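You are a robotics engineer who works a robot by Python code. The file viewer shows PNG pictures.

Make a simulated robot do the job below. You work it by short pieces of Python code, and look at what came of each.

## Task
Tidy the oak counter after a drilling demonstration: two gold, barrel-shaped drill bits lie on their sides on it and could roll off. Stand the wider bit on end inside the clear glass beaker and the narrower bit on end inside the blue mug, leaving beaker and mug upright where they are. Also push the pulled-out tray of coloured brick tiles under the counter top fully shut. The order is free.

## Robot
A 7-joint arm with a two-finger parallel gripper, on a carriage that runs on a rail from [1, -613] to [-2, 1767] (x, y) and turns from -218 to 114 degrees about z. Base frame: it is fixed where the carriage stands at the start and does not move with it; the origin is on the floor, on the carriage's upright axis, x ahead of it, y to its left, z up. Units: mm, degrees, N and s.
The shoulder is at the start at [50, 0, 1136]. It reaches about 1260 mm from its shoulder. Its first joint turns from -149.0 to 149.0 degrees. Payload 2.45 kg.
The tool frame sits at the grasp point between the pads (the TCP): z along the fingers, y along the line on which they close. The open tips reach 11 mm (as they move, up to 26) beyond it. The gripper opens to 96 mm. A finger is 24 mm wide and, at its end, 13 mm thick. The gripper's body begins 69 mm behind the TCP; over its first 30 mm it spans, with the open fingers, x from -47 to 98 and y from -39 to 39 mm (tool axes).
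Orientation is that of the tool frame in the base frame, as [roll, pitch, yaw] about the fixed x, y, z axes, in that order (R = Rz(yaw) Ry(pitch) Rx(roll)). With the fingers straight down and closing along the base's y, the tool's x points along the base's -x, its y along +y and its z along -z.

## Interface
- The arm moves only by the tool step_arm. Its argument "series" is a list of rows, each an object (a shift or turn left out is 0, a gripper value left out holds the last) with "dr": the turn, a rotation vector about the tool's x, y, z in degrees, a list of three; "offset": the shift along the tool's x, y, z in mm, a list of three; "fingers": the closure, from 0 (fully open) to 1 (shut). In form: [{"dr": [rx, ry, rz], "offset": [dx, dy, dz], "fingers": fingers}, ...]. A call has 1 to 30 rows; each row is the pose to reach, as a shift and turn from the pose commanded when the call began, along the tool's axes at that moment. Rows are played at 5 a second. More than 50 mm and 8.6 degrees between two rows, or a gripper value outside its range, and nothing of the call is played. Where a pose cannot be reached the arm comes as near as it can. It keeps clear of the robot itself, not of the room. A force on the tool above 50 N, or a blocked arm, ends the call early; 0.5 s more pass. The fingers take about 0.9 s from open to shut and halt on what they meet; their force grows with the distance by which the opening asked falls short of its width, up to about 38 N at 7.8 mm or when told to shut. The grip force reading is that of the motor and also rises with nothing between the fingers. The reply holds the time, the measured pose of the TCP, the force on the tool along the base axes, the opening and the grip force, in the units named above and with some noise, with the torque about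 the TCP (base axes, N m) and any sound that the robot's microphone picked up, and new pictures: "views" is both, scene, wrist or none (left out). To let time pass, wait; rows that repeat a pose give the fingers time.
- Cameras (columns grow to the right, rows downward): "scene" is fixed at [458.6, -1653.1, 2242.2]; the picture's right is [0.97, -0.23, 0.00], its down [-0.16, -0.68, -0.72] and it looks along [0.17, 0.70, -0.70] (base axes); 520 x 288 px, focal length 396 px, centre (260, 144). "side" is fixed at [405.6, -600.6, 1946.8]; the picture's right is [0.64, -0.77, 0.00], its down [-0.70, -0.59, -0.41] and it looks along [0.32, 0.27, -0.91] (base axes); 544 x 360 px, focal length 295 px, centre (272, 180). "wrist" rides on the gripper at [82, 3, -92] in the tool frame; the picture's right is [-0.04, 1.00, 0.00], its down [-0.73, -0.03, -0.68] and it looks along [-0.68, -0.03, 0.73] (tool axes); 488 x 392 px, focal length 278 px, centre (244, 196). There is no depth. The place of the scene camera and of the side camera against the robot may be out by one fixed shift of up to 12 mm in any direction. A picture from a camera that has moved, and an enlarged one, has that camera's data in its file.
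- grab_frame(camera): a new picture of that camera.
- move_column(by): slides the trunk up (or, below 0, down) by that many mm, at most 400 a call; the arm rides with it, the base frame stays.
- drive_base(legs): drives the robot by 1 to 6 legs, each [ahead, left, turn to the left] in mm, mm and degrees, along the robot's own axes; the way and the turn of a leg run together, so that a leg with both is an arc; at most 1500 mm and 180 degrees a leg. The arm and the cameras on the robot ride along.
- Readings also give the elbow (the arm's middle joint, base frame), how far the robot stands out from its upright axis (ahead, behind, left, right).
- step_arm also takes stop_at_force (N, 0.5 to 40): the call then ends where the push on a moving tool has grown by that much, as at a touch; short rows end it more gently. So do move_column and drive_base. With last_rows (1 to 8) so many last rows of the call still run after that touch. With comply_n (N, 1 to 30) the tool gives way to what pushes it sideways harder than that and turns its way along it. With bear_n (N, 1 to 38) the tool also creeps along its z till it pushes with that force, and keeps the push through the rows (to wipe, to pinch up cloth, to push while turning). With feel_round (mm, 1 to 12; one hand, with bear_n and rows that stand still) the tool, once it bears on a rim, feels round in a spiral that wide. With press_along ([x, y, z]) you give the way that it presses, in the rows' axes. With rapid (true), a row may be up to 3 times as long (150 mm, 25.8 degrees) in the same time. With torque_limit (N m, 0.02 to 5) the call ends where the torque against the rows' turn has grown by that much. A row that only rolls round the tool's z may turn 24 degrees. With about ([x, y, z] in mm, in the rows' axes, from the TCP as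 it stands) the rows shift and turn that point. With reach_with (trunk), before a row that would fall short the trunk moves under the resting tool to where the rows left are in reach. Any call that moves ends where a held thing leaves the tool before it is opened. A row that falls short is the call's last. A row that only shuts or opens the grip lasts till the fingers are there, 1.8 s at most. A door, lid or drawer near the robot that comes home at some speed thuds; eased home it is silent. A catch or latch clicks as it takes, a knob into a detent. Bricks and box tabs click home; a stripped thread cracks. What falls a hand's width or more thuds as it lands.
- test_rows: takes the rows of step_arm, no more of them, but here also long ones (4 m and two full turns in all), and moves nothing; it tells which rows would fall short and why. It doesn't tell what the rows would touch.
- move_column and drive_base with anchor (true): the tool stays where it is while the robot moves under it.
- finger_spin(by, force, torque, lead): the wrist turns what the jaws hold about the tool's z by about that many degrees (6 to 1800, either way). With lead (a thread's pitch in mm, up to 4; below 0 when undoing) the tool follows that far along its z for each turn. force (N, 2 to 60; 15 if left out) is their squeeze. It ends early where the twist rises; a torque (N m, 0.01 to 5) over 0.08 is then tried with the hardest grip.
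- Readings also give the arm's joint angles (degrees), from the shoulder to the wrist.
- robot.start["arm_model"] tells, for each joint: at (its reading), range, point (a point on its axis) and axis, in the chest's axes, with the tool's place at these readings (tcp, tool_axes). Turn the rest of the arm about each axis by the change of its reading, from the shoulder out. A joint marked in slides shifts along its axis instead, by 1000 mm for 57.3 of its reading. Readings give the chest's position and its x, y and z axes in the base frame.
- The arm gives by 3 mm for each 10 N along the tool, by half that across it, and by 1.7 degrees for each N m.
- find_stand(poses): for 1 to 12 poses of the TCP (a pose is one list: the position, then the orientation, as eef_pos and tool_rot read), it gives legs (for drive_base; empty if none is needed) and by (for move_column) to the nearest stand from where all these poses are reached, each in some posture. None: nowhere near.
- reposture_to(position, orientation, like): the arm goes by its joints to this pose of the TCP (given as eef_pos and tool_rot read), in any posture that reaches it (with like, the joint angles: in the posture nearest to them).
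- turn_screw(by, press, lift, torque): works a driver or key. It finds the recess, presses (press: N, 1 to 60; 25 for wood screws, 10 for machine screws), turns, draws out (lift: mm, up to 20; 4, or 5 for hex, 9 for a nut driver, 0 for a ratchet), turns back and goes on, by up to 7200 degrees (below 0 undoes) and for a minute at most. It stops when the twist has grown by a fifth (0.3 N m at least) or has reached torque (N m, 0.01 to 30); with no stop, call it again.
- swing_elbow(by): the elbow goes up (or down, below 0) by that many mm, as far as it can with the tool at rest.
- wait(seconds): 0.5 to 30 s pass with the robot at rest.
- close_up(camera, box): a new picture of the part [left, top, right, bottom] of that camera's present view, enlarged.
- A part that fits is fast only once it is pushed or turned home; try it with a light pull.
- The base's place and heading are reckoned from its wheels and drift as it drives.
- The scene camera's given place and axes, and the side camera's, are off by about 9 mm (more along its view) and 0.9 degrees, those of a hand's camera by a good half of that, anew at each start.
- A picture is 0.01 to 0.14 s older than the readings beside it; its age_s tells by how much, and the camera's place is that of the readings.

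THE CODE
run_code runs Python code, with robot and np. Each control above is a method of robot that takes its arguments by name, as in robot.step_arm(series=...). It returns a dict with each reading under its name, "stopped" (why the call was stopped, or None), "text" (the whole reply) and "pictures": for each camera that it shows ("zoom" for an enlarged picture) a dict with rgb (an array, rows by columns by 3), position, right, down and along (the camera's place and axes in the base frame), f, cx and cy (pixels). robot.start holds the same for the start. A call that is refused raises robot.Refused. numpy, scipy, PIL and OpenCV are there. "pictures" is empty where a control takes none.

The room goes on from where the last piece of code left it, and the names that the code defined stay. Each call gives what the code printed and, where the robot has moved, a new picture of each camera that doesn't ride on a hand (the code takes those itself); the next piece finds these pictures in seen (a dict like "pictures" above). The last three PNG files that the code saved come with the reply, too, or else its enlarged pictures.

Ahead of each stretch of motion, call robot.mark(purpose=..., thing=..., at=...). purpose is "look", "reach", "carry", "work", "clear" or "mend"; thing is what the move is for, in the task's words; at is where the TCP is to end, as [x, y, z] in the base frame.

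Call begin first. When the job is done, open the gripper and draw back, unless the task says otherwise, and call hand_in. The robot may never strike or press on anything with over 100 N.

Request:
begin()

```text
The code runs in /workdir/runs/start0.
time: 0.0
eef_pos: [419.9, -811.2, 1321.7]
tool_rot: [-180.0, 0.0, 179.9]
wrist_force: [0.4, 0.3, 0.0]
ft_torque: [-0.04, 0.0, 0.01]
gripper_width: 96.2
grip_force: 0.0
joint angles: [65.5, 114.2, 14.8, 14.8, 0.0, -114.2, -65.6]
elbow: [384.5, -730.4, 1493.3]
trunk travel left (down, up): [-641.0, 69.0]
robot x, y, heading: [0.0, 0.2, 0.1]
stands out: [468.0, 219.0, 1977.0, 881.0]
chest position: [0.2, 0.8, 1134.6]
chest axes: [[1.0, 0.0, 0.0], [0.0, 1.0, 0.0], [0.0, 0.0, 1.0]]
at 0 s; pictures: scene, side
```

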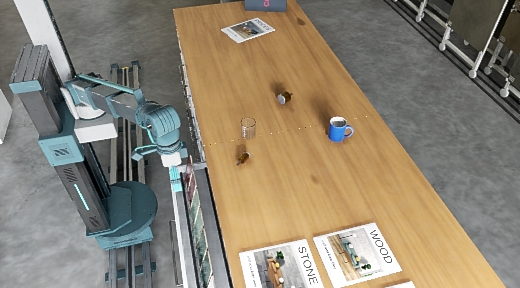

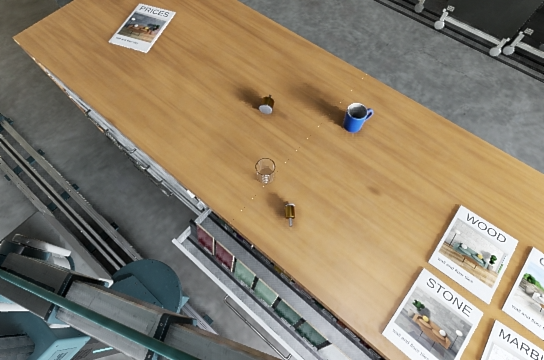

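```python
from PIL import Image
import json
for k,v in robot.start.items():
    if k!='pictures': print(k, v)
for k,p in robot.start['pictures'].items():
    print(k,{a:b for a,b in p.items() if a!='rgb'})
r1=robot.close_up(camera='side',box=[235,140,325,230])
r2=robot.close_up(camera='side',box=[240,80,300,130])
r3=robot.close_up(camera='side',box=[325,90,385,140])
for r in (r1,r2,r3):
    print({a:(b if a!='rgb' else b.shape) for a,b in r['pictures']['zoom'].items()})
```

```text
stopped None
text time: 0.0
eef_pos: [419.9, -811.2, 1321.7]
tool_rot: [-180.0, 0.0, 179.9]
wrist_force: [0.4, 0.3, 0.0]
ft_torque: [-0.04, 0.0, 0.01]
gripper_width: 96.2
grip_force: 0.0
joint angles: [65.5, 114.2, 14.8, 14.8, 0.0, -114.2, -65.6]
elbow: [384.5, -730.4, 1493.3]
trunk travel left (down, up): [-641.0, 69.0]
robot x, y, heading: [0.0, 0.2, 0.1]
stands out: [468.0, 219.0, 1977.0, 881.0]
chest position: [0.2, 0.8, 1134.6]
chest axes: [[1.0, 0.0, 0.0], [0.0, 1.0, 0.0], [0.0, 0.0, 1.0]]
time 0.0
eef_pos [419.9, -811.2, 1321.7]
tool_rot [-180.0, 0.0, 179.9]
wrist_force [0.4, 0.3, 0.0]
ft_torque [-0.04, 0.0, 0.01]
gripper_width 96.2
grip_force 0.0
joint angles [65.5, 114.2, 14.8, 14.8, 0.0, -114.2, -65.6]
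elbow [384.5, -730.4, 1493.3]
trunk travel left (down, up) [-641.0, 69.0]
robot x, y, heading [0.0, 0.2, 0.1]
stands out [468.0, 219.0, 1977.0, 881.0]
chest position [0.2, 0.8, 1134.6]
chest axes [[1.0, 0.0, 0.0], [0.0, 1.0, 0.0], [0.0, 0.0, 1.0]]
arm_model {'at': [65.53, 114.23, 14.84, 14.84, -0.01, -114.22, -65.55], 'range': [[-147.0, 147.0], [38.0, 138.0], [0.0, 17.0], [0.0, 17.0], [-164.0, 164.0], [-115.0, 115.0], [-172.0, 172.0]], 'point': [[50.0, 0.0, -130.0], [50.0, 0.0, 0.0], [276.3, -497.2, 245.8], [381.7, -728.8, 360.4], [381.7, -728.8, 360.4], [419.5, -811.8, 401.4], [419.5, -811.8, 336.4]], 'axis': [[0.0, 0.0, -1.0], [-0.9102, -0.4143, 0.0], [0.3778, -0.83, 0.4104], [0.3778, -0.83, 0.4104], [0.3778, -0.83, 0.4104], [-0.9102, -0.4142, 0.0002], [-0.0001, -0.0003, -1.0]], 'slides': [False, False, True, True, False, False, False], 'tcp': [419.5, -811.8, 184.8], 'tool_axes': [[-1.0, -0.0004, 0.0001], [-0.0004, 1.0, -0.0003], [-0.0001, -0.0003, -1.0]]}
scene {'position': array([  458.6, -1653.1,  2242.2]), 'right': array([ 0.9723, -0.2339,  0.    ]), 'down': array([-0.1634, -0.6793, -0.7154]), 'along': array([ 0.1674,  0.6956, -0.6987]), 'f': 395.6, 'cx': 260.0, 'cy': 144.0, 'age_s': 0.081}
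wrist {'position': array([ 337.6, -807.6, 1413.5]), 'right': array([4.030e-02, 9.992e-01, 4.000e-04]), 'down': array([ 0.734 , -0.0299,  0.6784]), 'along': array([ 0.6779, -0.027 , -0.7347]), 'f': 277.8, 'cx': 244.0, 'cy': 196.0, 'age_s': 0.041}
side {'position': array([ 405.6, -600.6, 1946.8]), 'right': array([ 0.6436, -0.7653,  0.    ]), 'down': array([-0.6973, -0.5864, -0.4121]), 'along': array([ 0.3154,  0.2652, -0.9111]), 'f': 294.9, 'cx': 272.0, 'cy': 180.0, 'age_s': 0.098}
{'position': array([ 405.6, -600.6, 1946.8]), 'right': array([ 0.6436, -0.7653,  0.    ]), 'down': array([-0.6973, -0.5864, -0.4121]), 'along': array([ 0.3154,  0.2652, -0.9111]), 'f': 1179.7, 'cx': 240.0, 'cy': 160.0, 'age_s': 0.098, 'rgb': (360, 544, 3)}
{'position': array([ 405.6, -600.6, 1946.8]), 'right': array([ 0.6436, -0.7653,  0.    ]), 'down': array([-0.6973, -0.5864, -0.4121]), 'along': array([ 0.3154,  0.2652, -0.9111]), 'f': 2123.5, 'cx': 286.4, 'cy': 720.0, 'age_s': 0.098, 'rgb': (360, 544, 3)}
{'position': array([ 405.6, -600.6, 1946.8]), 'right': array([ 0.6436, -0.7653,  0.    ]), 'down': array([-0.6973, -0.5864, -0.4121]), 'along': array([ 0.3154,  0.2652, -0.9111]), 'f': 2123.5, 'cx': -325.6, 'cy': 648.0, 'age_s': 0.098, 'rgb': (360, 544, 3)}
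at 0 s; pictures: 002_zoom.png, 003_zoom.png, 004_zoom.png
```

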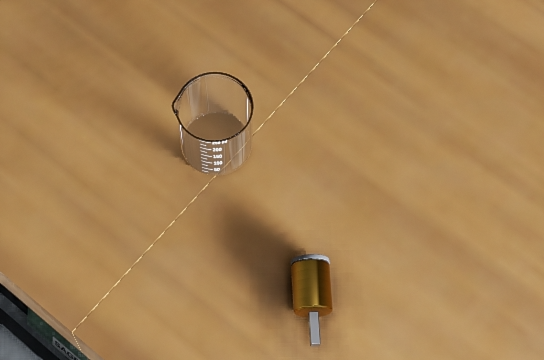

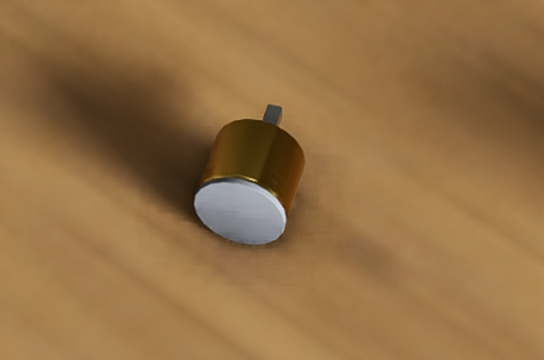

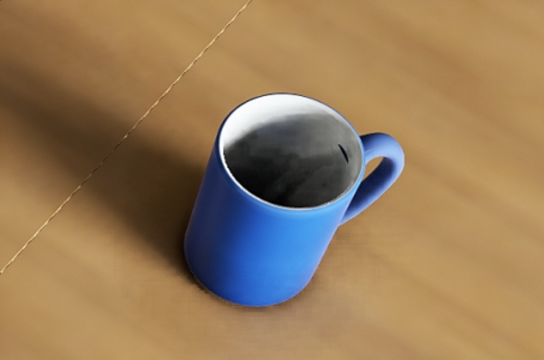

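```python
Z={}
def zoom(name,cam,box,scale=2):
    r=robot.close_up(camera=cam,box=box)
    p=r['pictures']['zoom']; Z[name]=p
    im=Image.fromarray(p['rgb']); 
    im=im.resize((im.width*scale,im.height*scale),Image.LANCZOS)
    im.save(name+'.png'); print(name,p['f'],p['cx'],p['cy'],p['rgb'].shape)
    return p
Z['s_bn']=r1['pictures']['zoom'];Z['s_w']=r2['pictures']['zoom'];Z['s_m']=r3['pictures']['zoom']
zoom('c_bn','scene',[205,112,295,170])
zoom('c_wm','scene',[265,85,365,145])
w=robot.grab_frame(camera='wrist')['pictures']['wrist']; Z['w0']=w
Image.fromarray(w['rgb']).resize((976,784),Image.LANCZOS).save('w0.png')
```

```text
c_bn 1964.5 309.7 158.9 (288, 520, 3)
c_wm 1899.1 -4.0 283.2 (288, 520, 3)
at 0 s; pictures: c_bn.png, c_wm.png, w0.png
```

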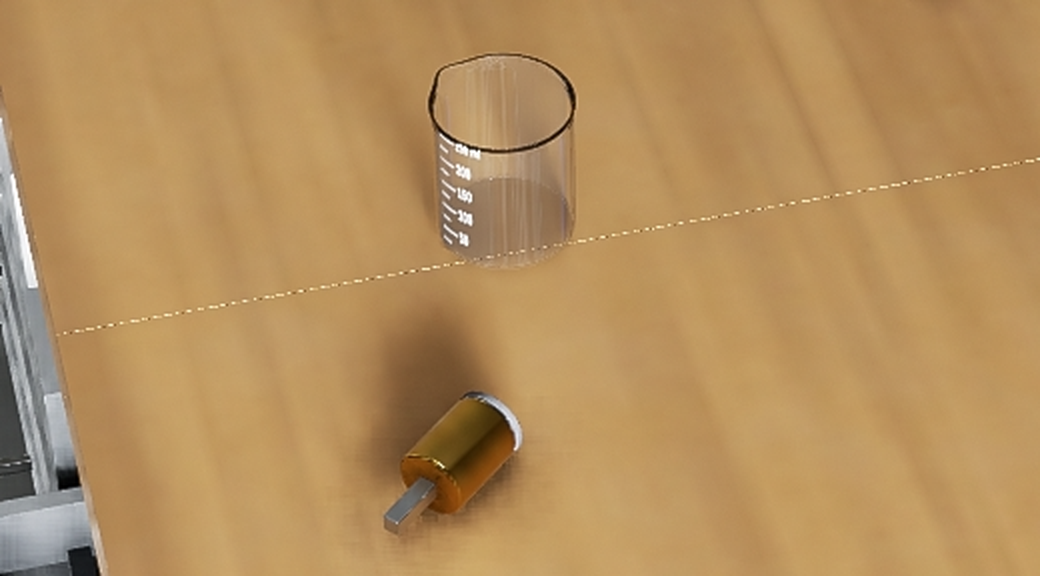

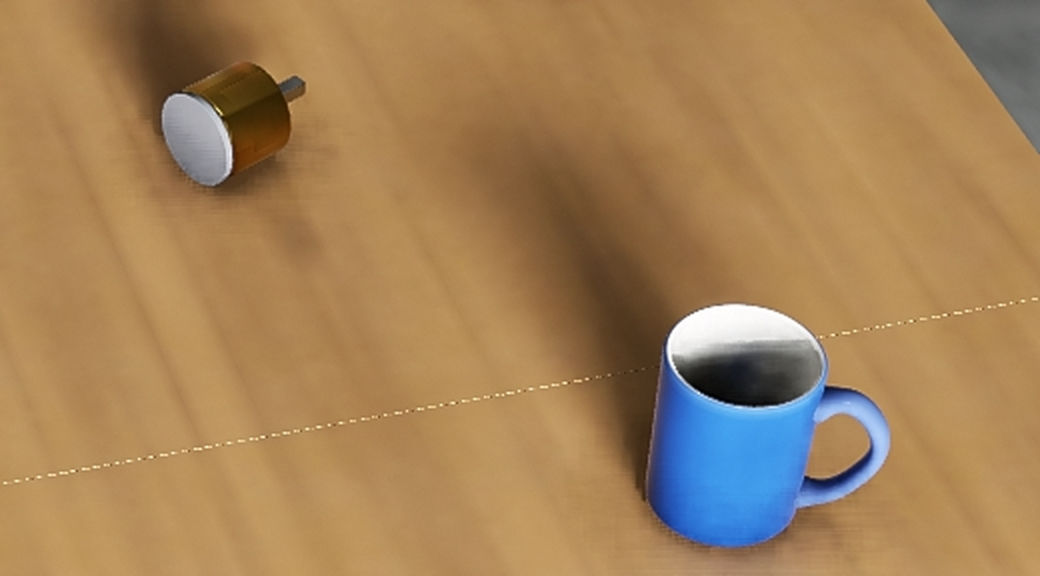

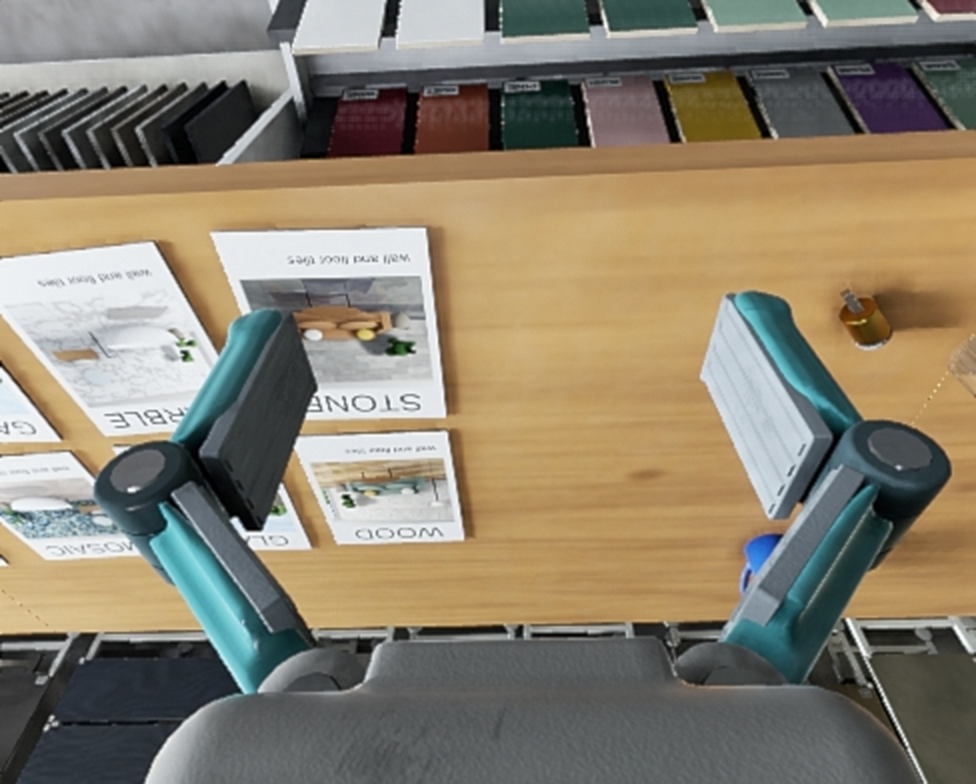

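```python
def ray(p,u,v):
    d=p['along']+p['right']*(u-p['cx'])/p['f']+p['down']*(v-p['cy'])/p['f']
    return np.array(p['position'],float),d/np.linalg.norm(d)
def tri(obs):
    A=np.zeros((3,3));b=np.zeros(3);rs=[]
    for p,u,v in obs:
        o,d=ray(p,u,v);M=np.eye(3)-np.outer(d,d);A+=M;b+=M@o;rs.append((o,M))
    x=np.linalg.solve(A,b)
    return x.round(1),[round(float(np.linalg.norm(M@(x-o))),1) for o,M in rs]
def onz(p,u,v,z):
    o,d=ray(p,u,v);return o+d*(z-o[2])/d[2]
def proj(p,X):
    q=np.asarray(X,float)-p['position'];zz=q@p['along']
    return np.stack([p['cx']+p['f']*(q@p['right'])/zz,p['cy']+p['f']*(q@p['down'])/zz],-1)
print('beaker rim',tri([(Z['s_bn'],214,107),(Z['c_bn'],503/2,103/2)]))
print('beaker bottom',tri([(Z['s_bn'],216,143),(Z['c_bn'],507/2,222/2)]))
print('narrow shank tip',tri([(Z['s_bn'],315.5,344),(Z['c_bn'],391/2,525/2)]))
print('narrow shank tip',tri([(Z['s_bn'],315.5,344),(Z['c_bn'],391/2,525/2),(Z['w0'],845/2,293/2)]))
print('narrow shank base',tri([(Z['s_bn'],313.5,311),(Z['c_bn'],431/2,487/2)]))
print('wide face',tri([(Z['s_w'],240,212),(Z['c_wm'],196/2,139/2)]))
print('wide shank tip',tri([(Z['s_w'],274,108),(Z['c_wm'],301/2,84/2)]))
print('mug rim',tri([(Z['s_m'],290,151),(Z['c_wm'],746/2,356/2)]))
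zoom('s_tr','side',[150,180,390,360])
zoom('c_tr','scene',[120,140,300,288])
zoom('w_tr','wrist',[100,0,300,120])
```

```text
beaker rim (array([ 738.9, -285.7, 1027.6]), [8.7, 8.7])
beaker bottom (array([ 739.9, -284.8,  950.3]), [9.2, 9.2])
narrow shank tip (array([ 646.6, -475.9,  958.9]), [9.8, 9.8])
narrow shank tip (array([ 646.4, -474.7,  955.7]), [10.7, 9.1, 1.8])
narrow shank base (array([ 668.6, -456.3,  958. ]), [9.9, 9.9])
wide face (array([ 948.7, -107. ,  989.4]), [7.6, 7.6])
wide shank tip (array([1016.2,  -75.1,  990.4]), [7.0, 7.0])
mug rim (array([1134.2, -403. , 1046.8]), [5.0, 5.0])
s_tr 589.9 276.0 0.0 (360, 544, 3)
c_tr 769.9 357.3 7.8 (288, 520, 3)
w_tr 677.9 351.4 478.2 (392, 488, 3)
at 0 s; pictures: s_tr.png, c_tr.png, w_tr.png
```

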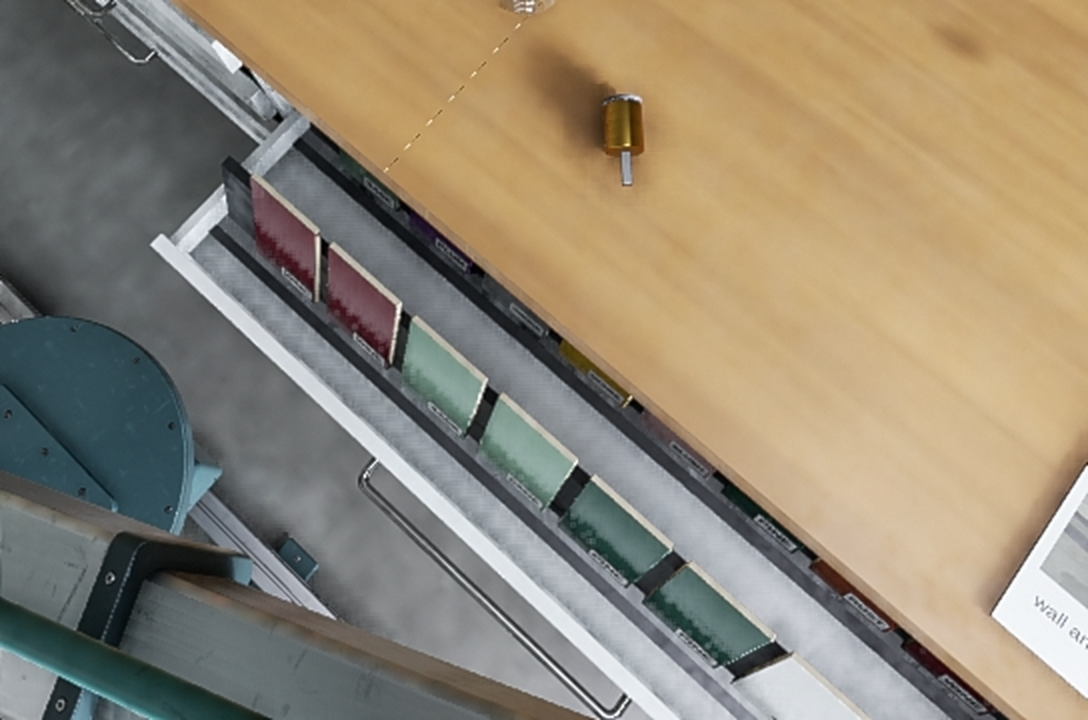

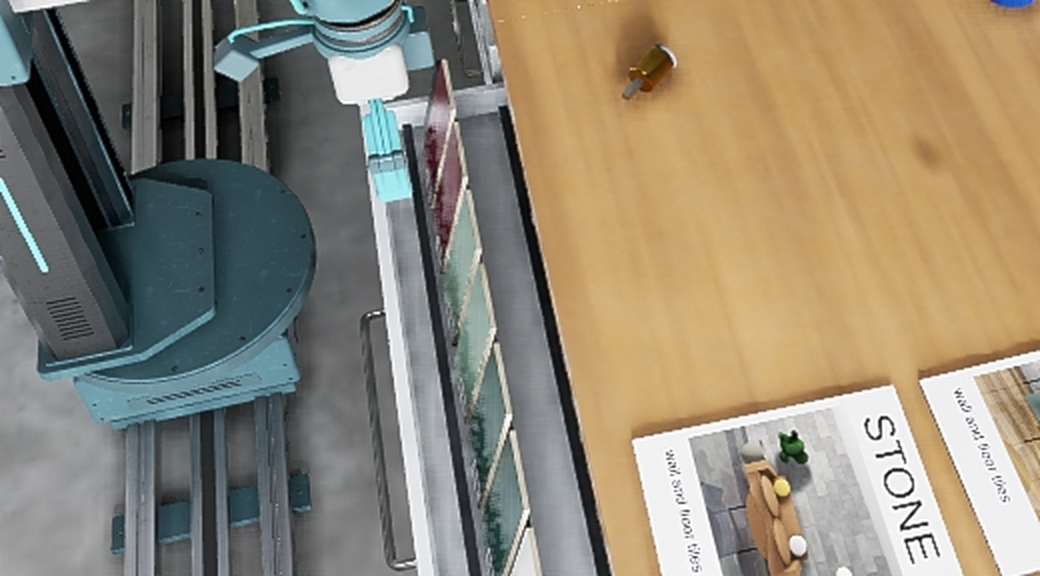

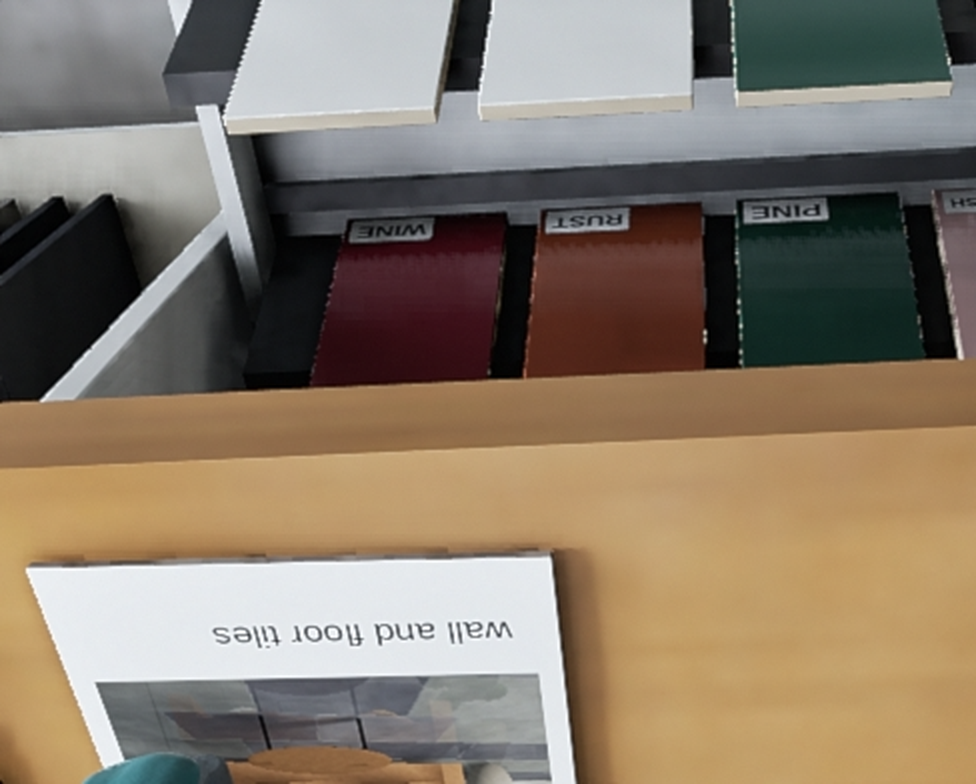

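```python
import cv2
def mosaic(cam,n=4):
    base=robot.grab_frame(camera=cam)['pictures'][cam]
    H,W=base['rgb'].shape[:2]
    out=np.zeros((H*n,W*n,3),np.uint8)
    for i in range(n):
        for j in range(n):
            p=robot.close_up(camera=cam,box=[W*j/n,H*i/n,W*(j+1)/n,H*(i+1)/n])['pictures']['zoom']
            ex=(base['cx']*n-W*j, base['cy']*n-H*i)
            if abs(p['cx']-ex[0])>0.3 or abs(p['cy']-ex[1])>0.3: print('mismatch',cam,i,j,p['cx'],p['cy'],ex,p['f'])
            out[H*i:H*(i+1),W*j:W*(j+1)]=p['rgb']
    q={k:np.array(base[k],float) for k in('position','right','down','along')}
    q.update(f=p['f'],cx=base['cx']*n,cy=base['cy']*n,rgb=out)
    return q
MS=mosaic('side');MC=mosaic('scene');MW0=mosaic('wrist')
for n,m in(('MS',MS),('MC',MC),('MW0',MW0)):
    Image.fromarray(m['rgb']).save(n+'.png');print(m['f'],m['rgb'].shape)
```

```text
1179.7 (1440, 2176, 3)
1582.5 (1152, 2080, 3)
1111.4 (1568, 1952, 3)
at 0 s; pictures: MW0.png
```

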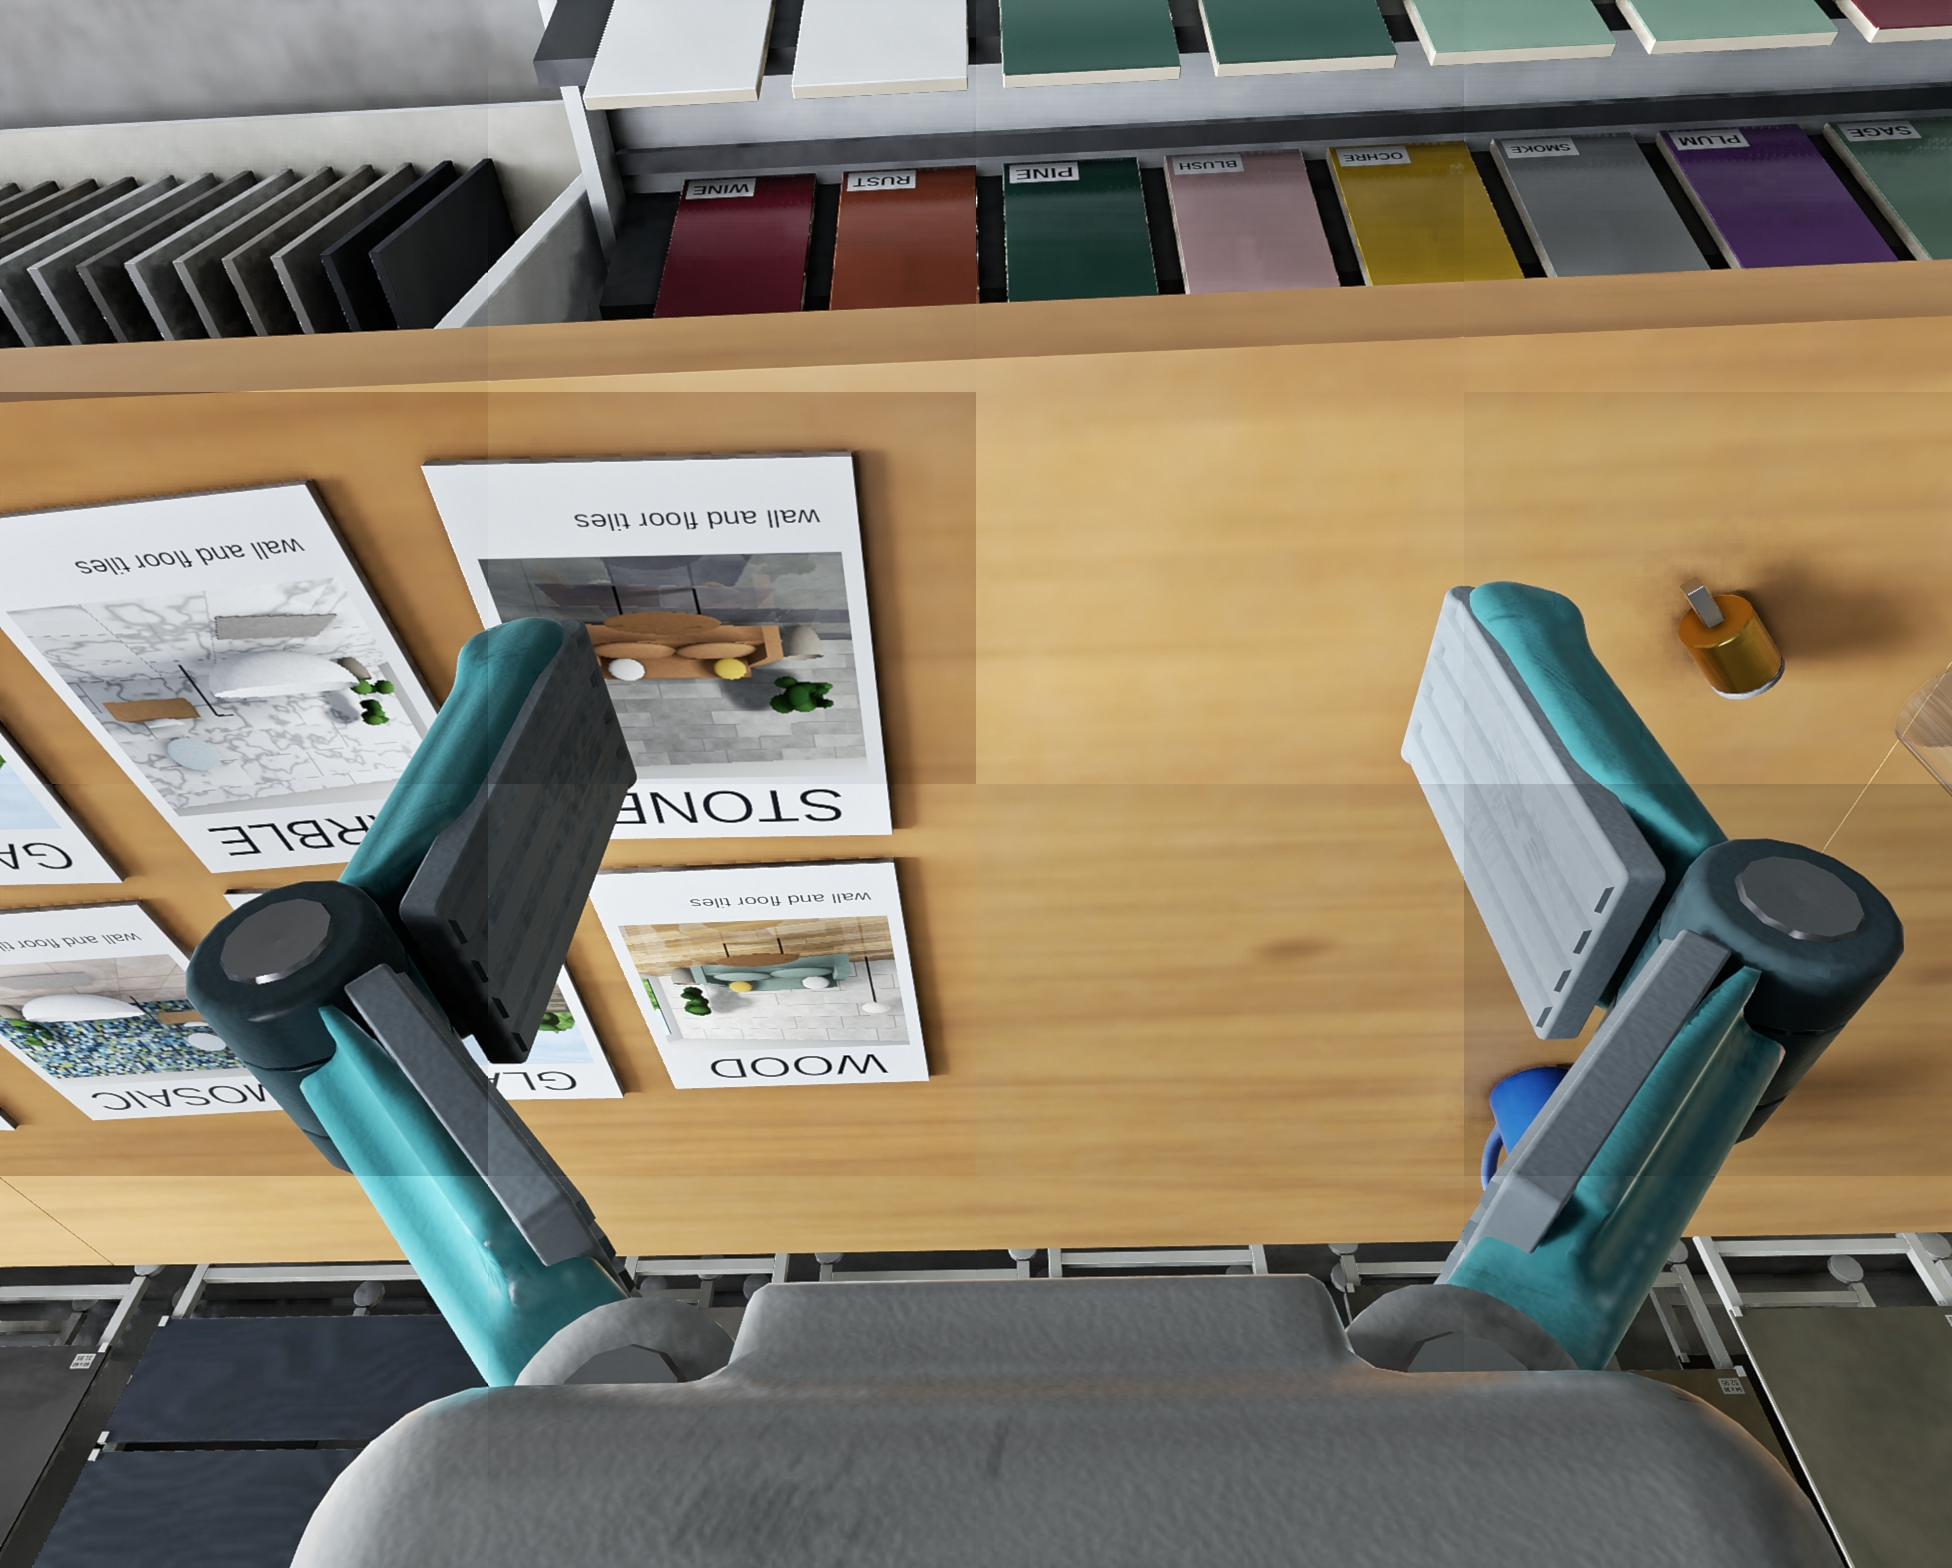

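View /workdir/runs/start0/MS.png

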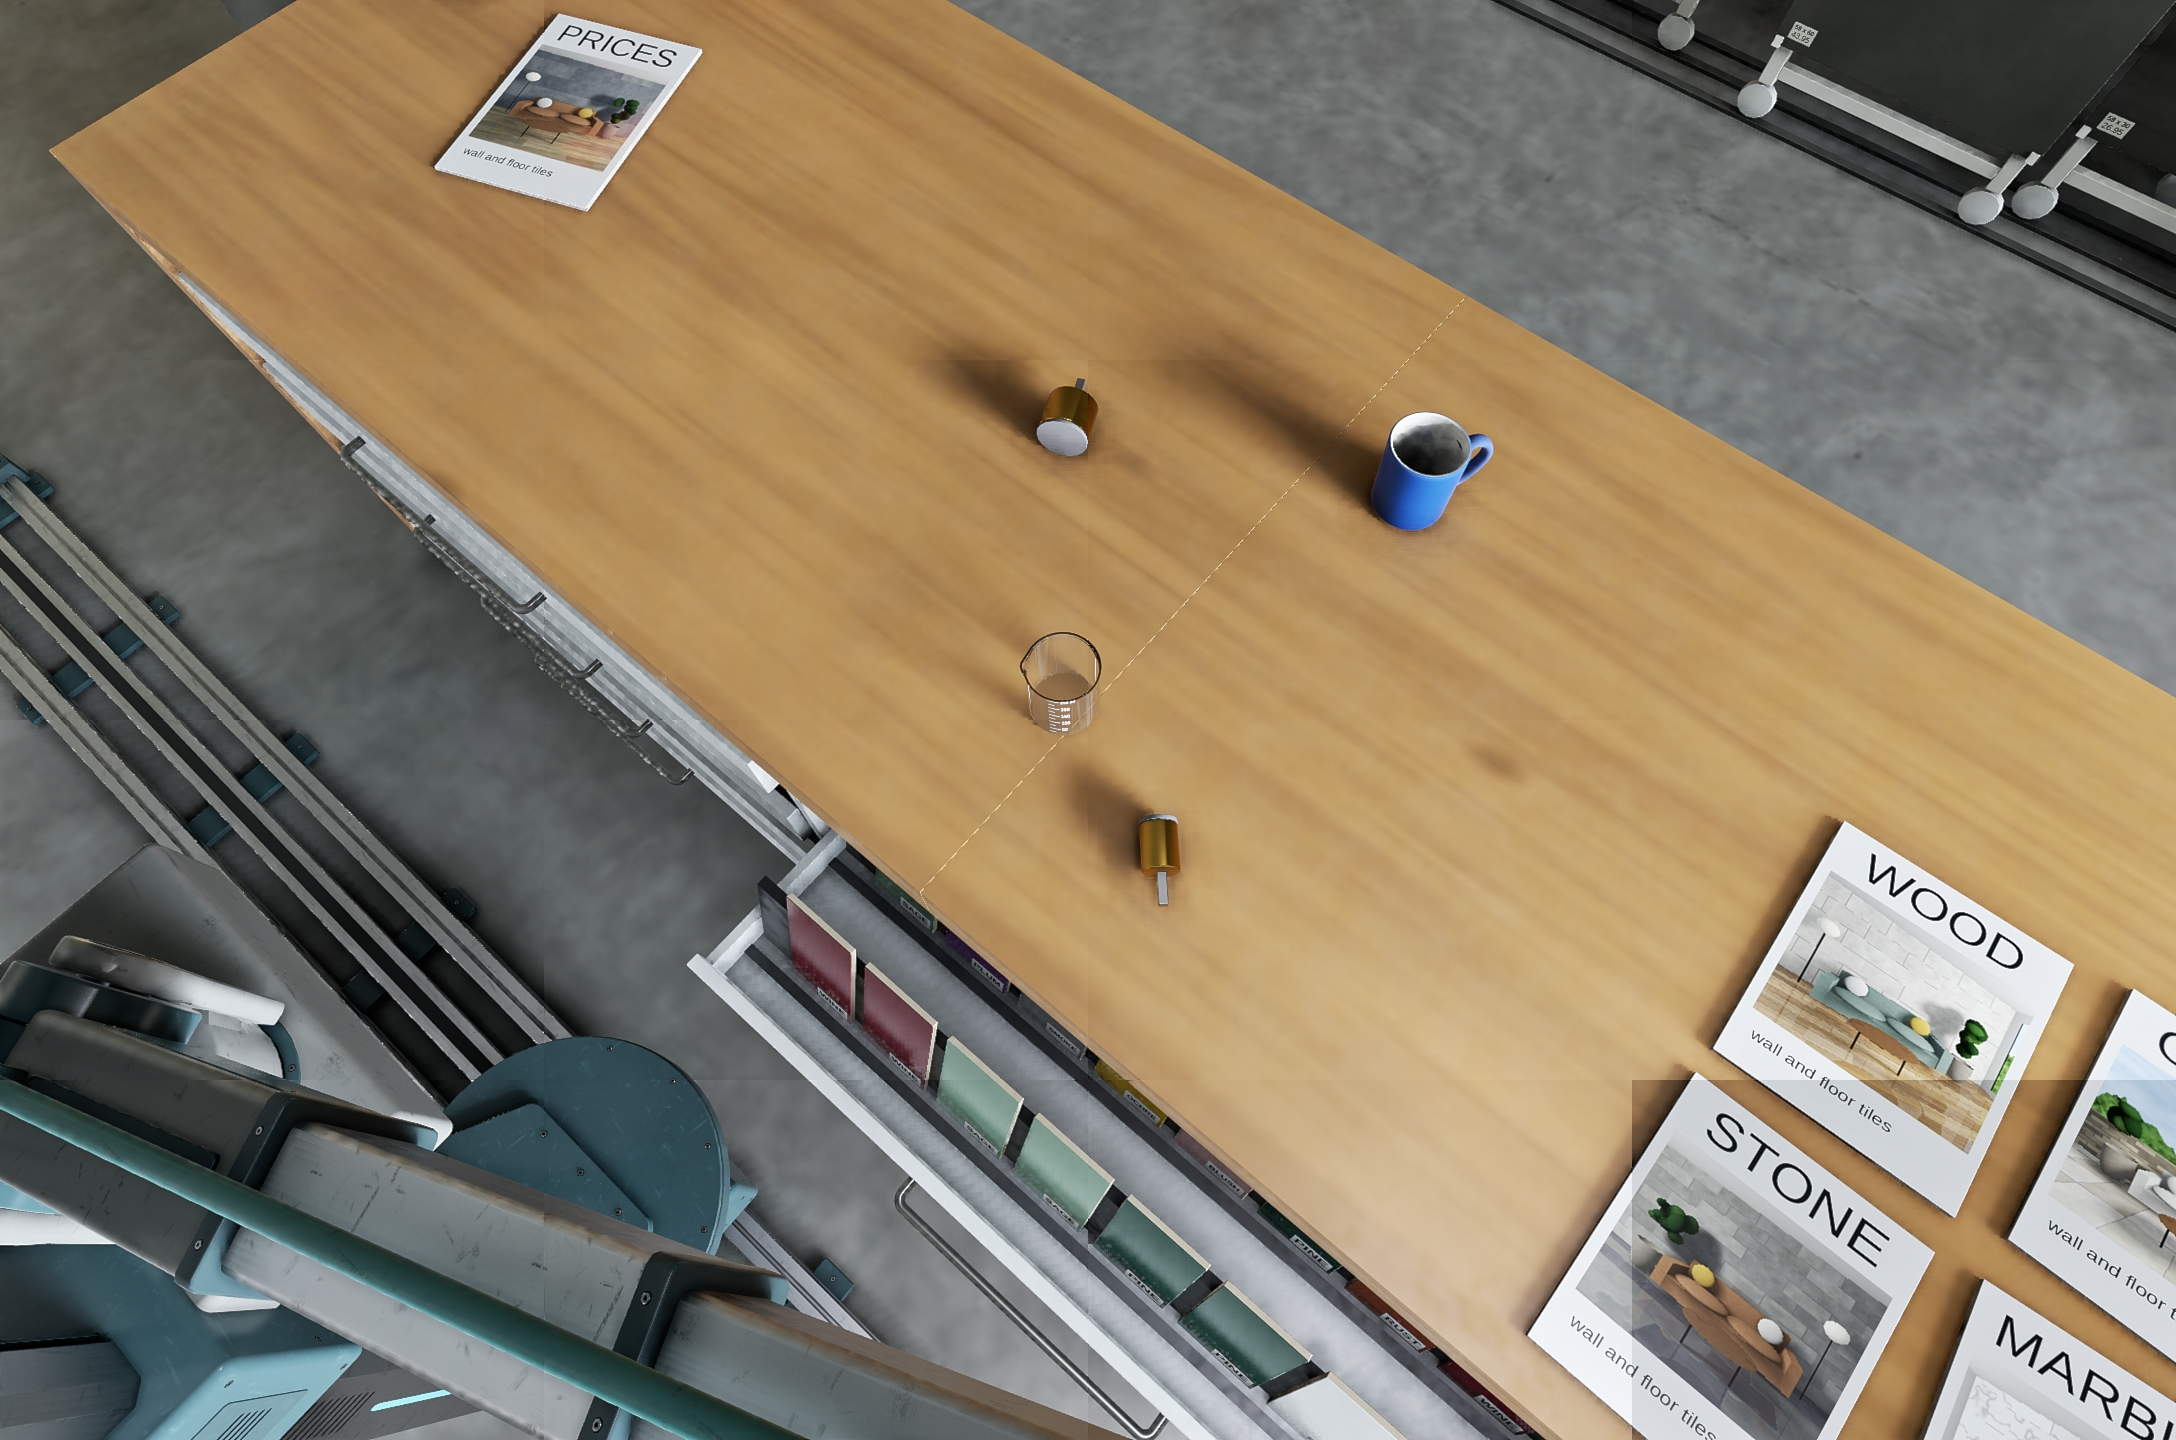

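View /workdir/runs/start0/MC.png

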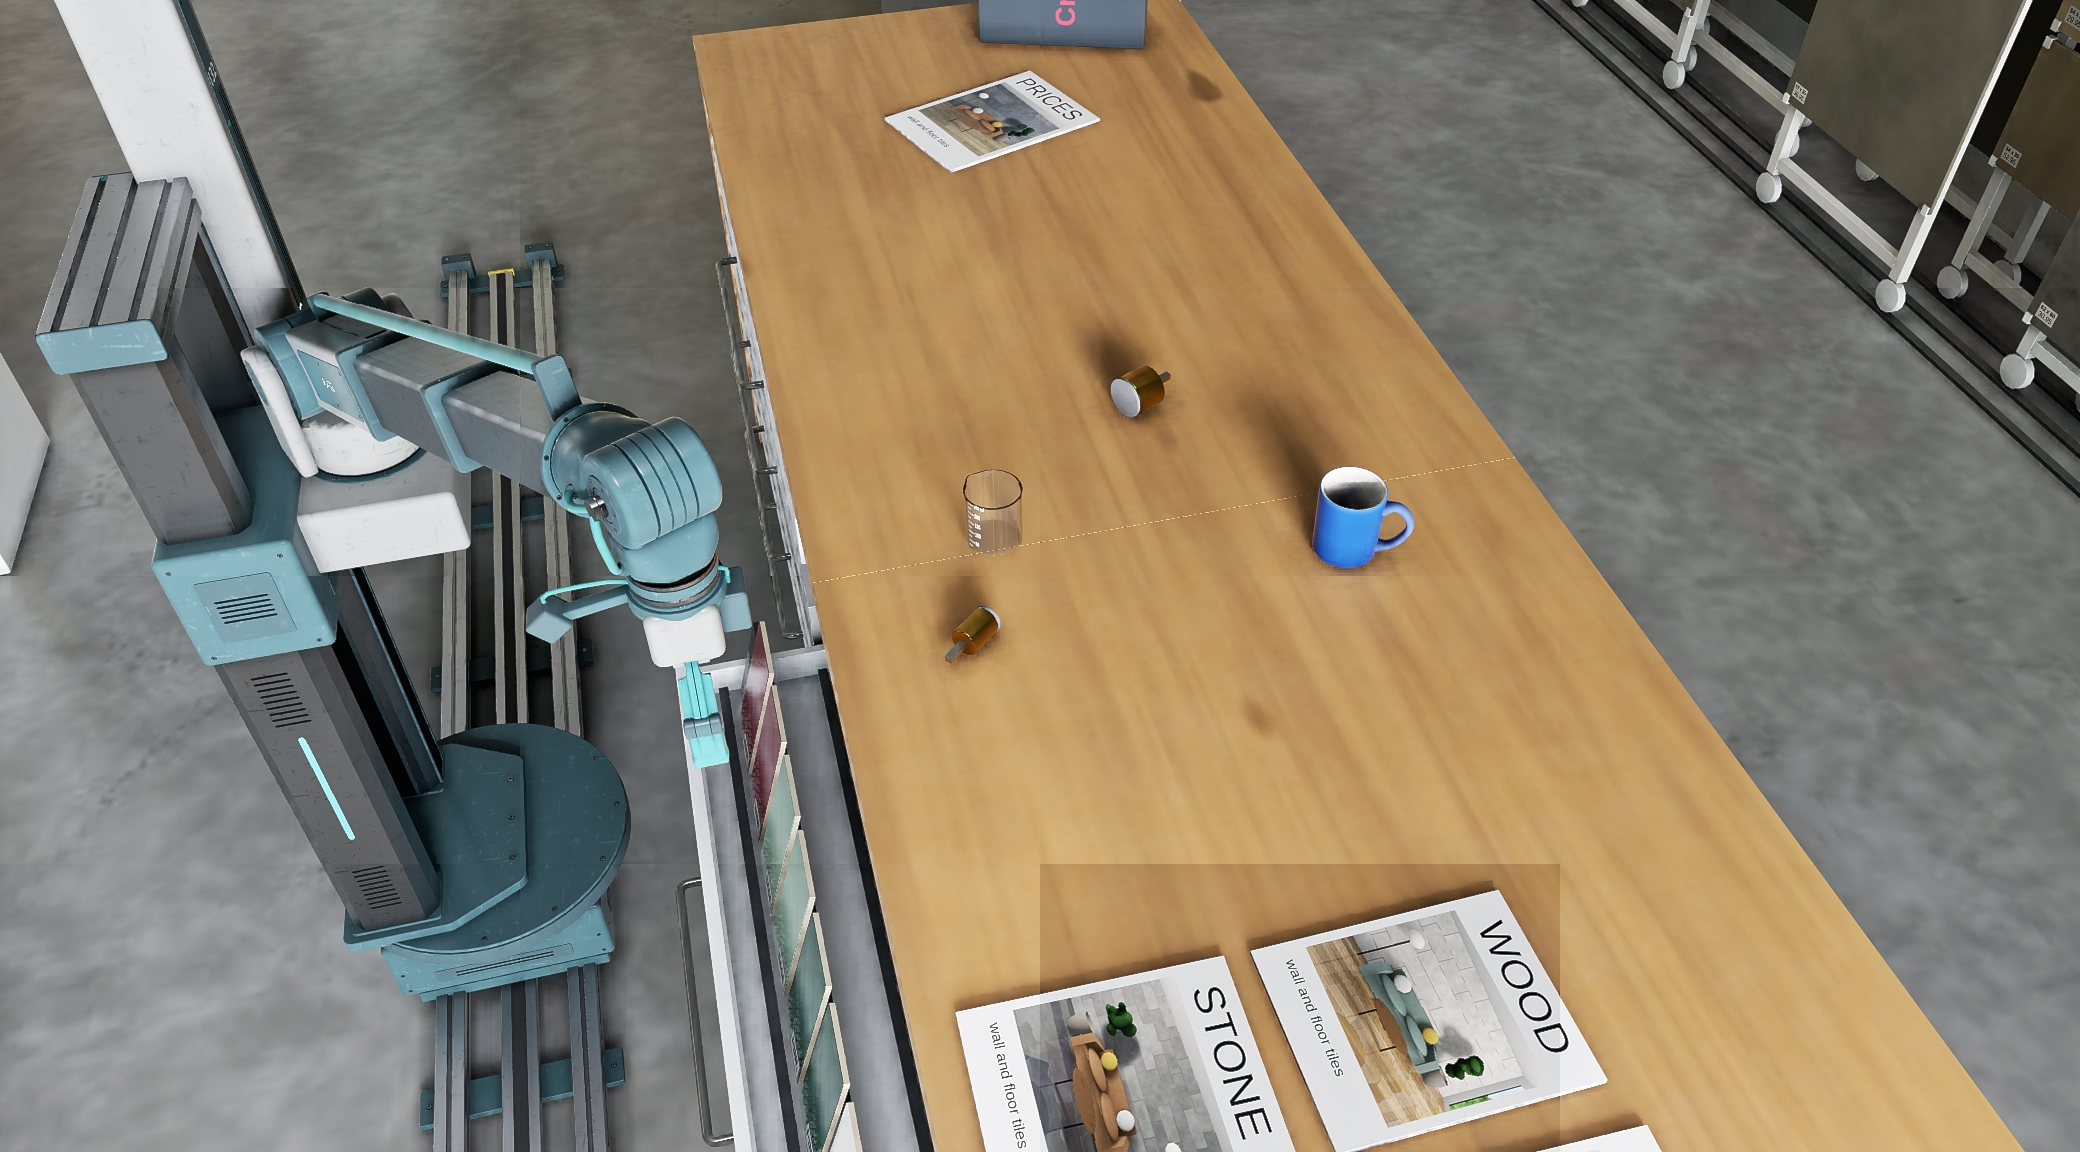

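```python
from scipy.optimize import least_squares
from scipy.spatial.transform import Rotation as Rot
def crop(m,box,s,name,pts=None):
    im=Image.fromarray(m['rgb']).crop(box); im=im.resize((im.width*s,im.height*s),Image.BICUBIC)
    a=np.array(im)
    if pts is not None:
        for q in np.atleast_2d(pts):
            cv2.circle(a,(int(round((q[0]-box[0])*s-.5)),int(round((q[1]-box[1])*s-.5))),1,(255,0,0),-1)
    Image.fromarray(a).save(name+'.png')
PTS={ # name: (group, S, C, W)
'st_bl':('st',(1528,1336),(956,1012),(851,456)),
'st_tl':('st',(1695,1073),(1224,956),(891,833)),
'wo_bl':('wo',(1713,1048),(1251,950),(894,862)),
'wo_tl':('wo',(1845,821),(1498,890),(929,1079)),
'wo_tr':('wo',(2074,964),(1607,1080),(676,1088)),
'pr_tl':('pr',(558,13),(1030,70),None),
'pr_tr':('pr',(702,49),(1100,119),None),
'pr_br':('pr',(586,207),(953,169),None),
'pr_bl':('pr',(434,166),(885,119),None),
'corner':('t',(50,151),(693,37),None),
'seamf':('t',(920,890),(813,582),None),
'seamb':('t',(1465,298),(1514,458),None),
'gl_tl':('gl',(2132,989),(1647,1126),(623,1097)),
'knot':('t',(1495,760),(1257,717),(1295,948)),
'ntip':(None,(1163.5,904),(949.5,658),(1692,584)),
'tile1':(None,(791,895),(761,622),None),
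}
def adj(m,x):
    R=Rot.from_rotvec(np.radians(x[3:6])).as_matrix()
    q=dict(m);q['position']=np.array(m['position'])+x[:3]
    for k in('right','down','along'):q[k]=R@np.array(m[k])
    return q
names=list(PTS);cams=[MS,MC,MW0];groups=['t','st','wo','pr','gl']
X0=np.array([tri([(c,*o) for c,o in zip(cams,PTS[n][1:]) if o])[0] for n in names])
def res(x):
    r=[];cs=[adj(c,x[6*i:6*i+6]) for i,c in enumerate(cams)]
    hs=dict(zip(groups,x[18:23]));P=x[23:].reshape(-1,3)
    for n,X in zip(names,P):
        for c,o in zip(cs,PTS[n][1:]):
            if o: r+=list((proj(c,X)-o)/(4 if n=='knot' else 1))
        if PTS[n][0]: r.append((X[2]-hs[PTS[n][0]])/0.3)
    for i,(a,b) in enumerate([(8,.55),(8,.55),(3,.3)]):
        r+=list(x[6*i:6*i+3]/a)+list(x[6*i+3:6*i+6]/b)
    return np.array(r)
s=least_squares(res,np.r_[np.zeros(18),[950]*5,X0.ravel()])
print(s.cost);print(s.x[:18].reshape(3,6).round(2),s.x[18:23].round(1))
P=dict(zip(names,s.x[23:].reshape(-1,3)))
for n in names:print(n,P[n].round(1))
print(np.linalg.norm(P['wo_bl']-P['wo_tl']),np.linalg.norm(P['wo_tr']-P['wo_tl']),np.linalg.norm(P['pr_bl']-P['pr_tl']),np.linalg.norm(P['pr_tr']-P['pr_tl']))
xs,xc,xw=s.x[:6],s.x[6:12],s.x[12:18]
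zoom('c_grip','scene',[120,135,228,195])
```

```text
12.58151950886196
[[ 4.9  13.35 -1.63  0.36  0.12  0.08]
 [11.79 -1.93 -6.93  0.11 -0.03 -0.67]
 [-2.35 -1.61  1.2   0.03 -0.22 -0.06]] [901.1 907.2 907.9 905.4 906.6]
st_bl [ 585.2 -880.4  907.3]
st_tl [ 847.9 -884.9  907.2]
wo_bl [ 875.4 -885.8  907.9]
wo_tl [1138.6 -881.   907.9]
wo_tr [ 1143.2 -1093.2   907.9]
pr_tl [1107.3  936.4  905.4]
pr_tr [1181.5  733.8  905.4]
pr_br [900.5 630.2 905.4]
pr_bl [823.9 828.1 905.4]
corner [ 532.7 1228.7  901.1]
seamf [ 540.2 -268.3  901.1]
seamb [1461.9 -263.8  901.1]
gl_tl [ 1156.  -1141.2   906.6]
knot [ 986.5 -601.5  901.1]
ntip [ 669.1 -448.8  919.8]
tile1 [471.7 -93.3 674.4]
263.30748493497344 212.2853947746478 303.3339442671242 215.75540591998794
c_grip 1899.1 672.8 43.2 (288, 520, 3)
at 0 s; pictures: c_grip.png
```

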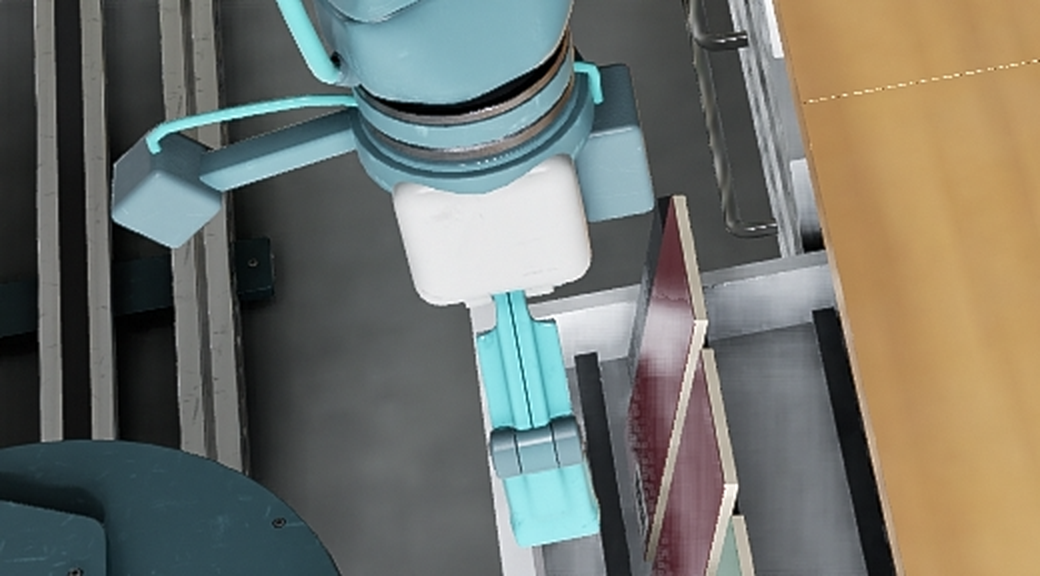

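```python
S=adj(MS,xs);C=adj(MC,xc);W0=adj(MW0,xw)
g=adj(Z['c_grip'],xc)
tcp=np.array(robot.start['eef_pos'])
for d in([-12,-58,-11],[12,-58,-11],[0,0,0],[-82,3,92]):print(d,proj(g,tcp+d)*2,proj(Z['c_grip'],tcp+d)*2)
print('tray front corner',tri([(S,688,964),(C,676,668)]),tri([(S,697,954),(C,686,667)]))
print('handle +y bend',tri([(S,900,1203),(C,682,886)]),'handle -y bend',tri([(S,1148,1434),(C,708,1141)]))
print('upper handle -y root',tri([(S,543,597),(C,762,385)]),'+y root',tri([(S,362,440),(C,736,261)]))
print('lowest handle -y root',tri([(S,691,772),(C,800,636)]))
sb=adj(Z['s_bn'],xs);cb=adj(Z['c_bn'],xc);sw=adj(Z['s_w'],xs);cw=adj(Z['c_wm'],xc);sm=adj(Z['s_m'],xs)
print('beaker rim',tri([(sb,214,107),(cb,503/2,103/2)]))
print('beaker bottom',tri([(sb,216,143),(cb,507/2,222/2)]))
print('narrow shank tip',tri([(sb,315.5,344),(cb,391/2,525/2)]))
print('narrow shank base',tri([(sb,313.5,311),(cb,431/2,487/2)]))
print('wide face',tri([(sw,240,212),(cw,196/2,139/2)]))
print('wide shank tip',tri([(sw,274,108),(cw,301/2,84/2)]))
print('mug rim',tri([(sm,290,151),(cw,746/2,356/2)]))
zoom('s_w6','side',[267-22,104-15,267+23,104+15])
zoom('c_w6','scene',[285-22,98-12,285+22,98+12])
zoom('s_n6','side',[290-22,214-15,290+23,214+15])
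```

```text
[-12, -58, -11] [529.95853316 543.97325172] [601.55637533 541.09754771]
[12, -58, -11] [607.50930299 529.18858179] [678.44220798 527.06506365]
[0, 0, 0] [545.21034622 377.19600309] [616.75980999 375.22405131]
[-82, 3, 92] [223.66741913 216.6489667 ] [302.00890878 213.92785982]
tray front corner (array([338.3,   2.2, 515.2]), [0.8, 0.8]) (array([353. ,   4.7, 511. ]), [1.3, 1.3])
handle +y bend (array([ 311.3, -382.7,  510.4]), [0.7, 0.7]) handle -y bend (array([ 312.9, -738. ,  504.4]), [3.2, 3.2])
upper handle -y root (array([536.2, 394.1, 708.2]), [0.4, 0.4]) +y root (array([536.1, 766.1, 703.4]), [0.4, 0.4])
lowest handle -y root (array([537.1, 397.6, 130.6]), [1.7, 1.7])
beaker rim (array([ 768.1, -247. ,  981.3]), [0.4, 0.4])
beaker bottom (array([ 768.7, -246.3,  902. ]), [0.3, 0.3])
narrow shank tip (array([ 668.6, -449.2,  919.3]), [0.4, 0.4])
narrow shank base (array([ 691.8, -428.4,  917.2]), [0.5, 0.5])
wide face (array([993.4, -51.8, 930.7]), [0.1, 0.1])
wide shank tip (array([1065.8,  -16.6,  929.8]), [0.2, 0.2])
mug rim (array([1180.1, -370.6,  999.9]), [0.1, 0.1])
s_w6 3539.1 326.0 1092.0 (360, 544, 3)
c_w6 4675.7 -35.5 687.6 (288, 520, 3)
s_n6 3539.1 50.0 -228.0 (360, 544, 3)
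at 0 s; pictures: s_w6.png, c_w6.png, s_n6.png
```

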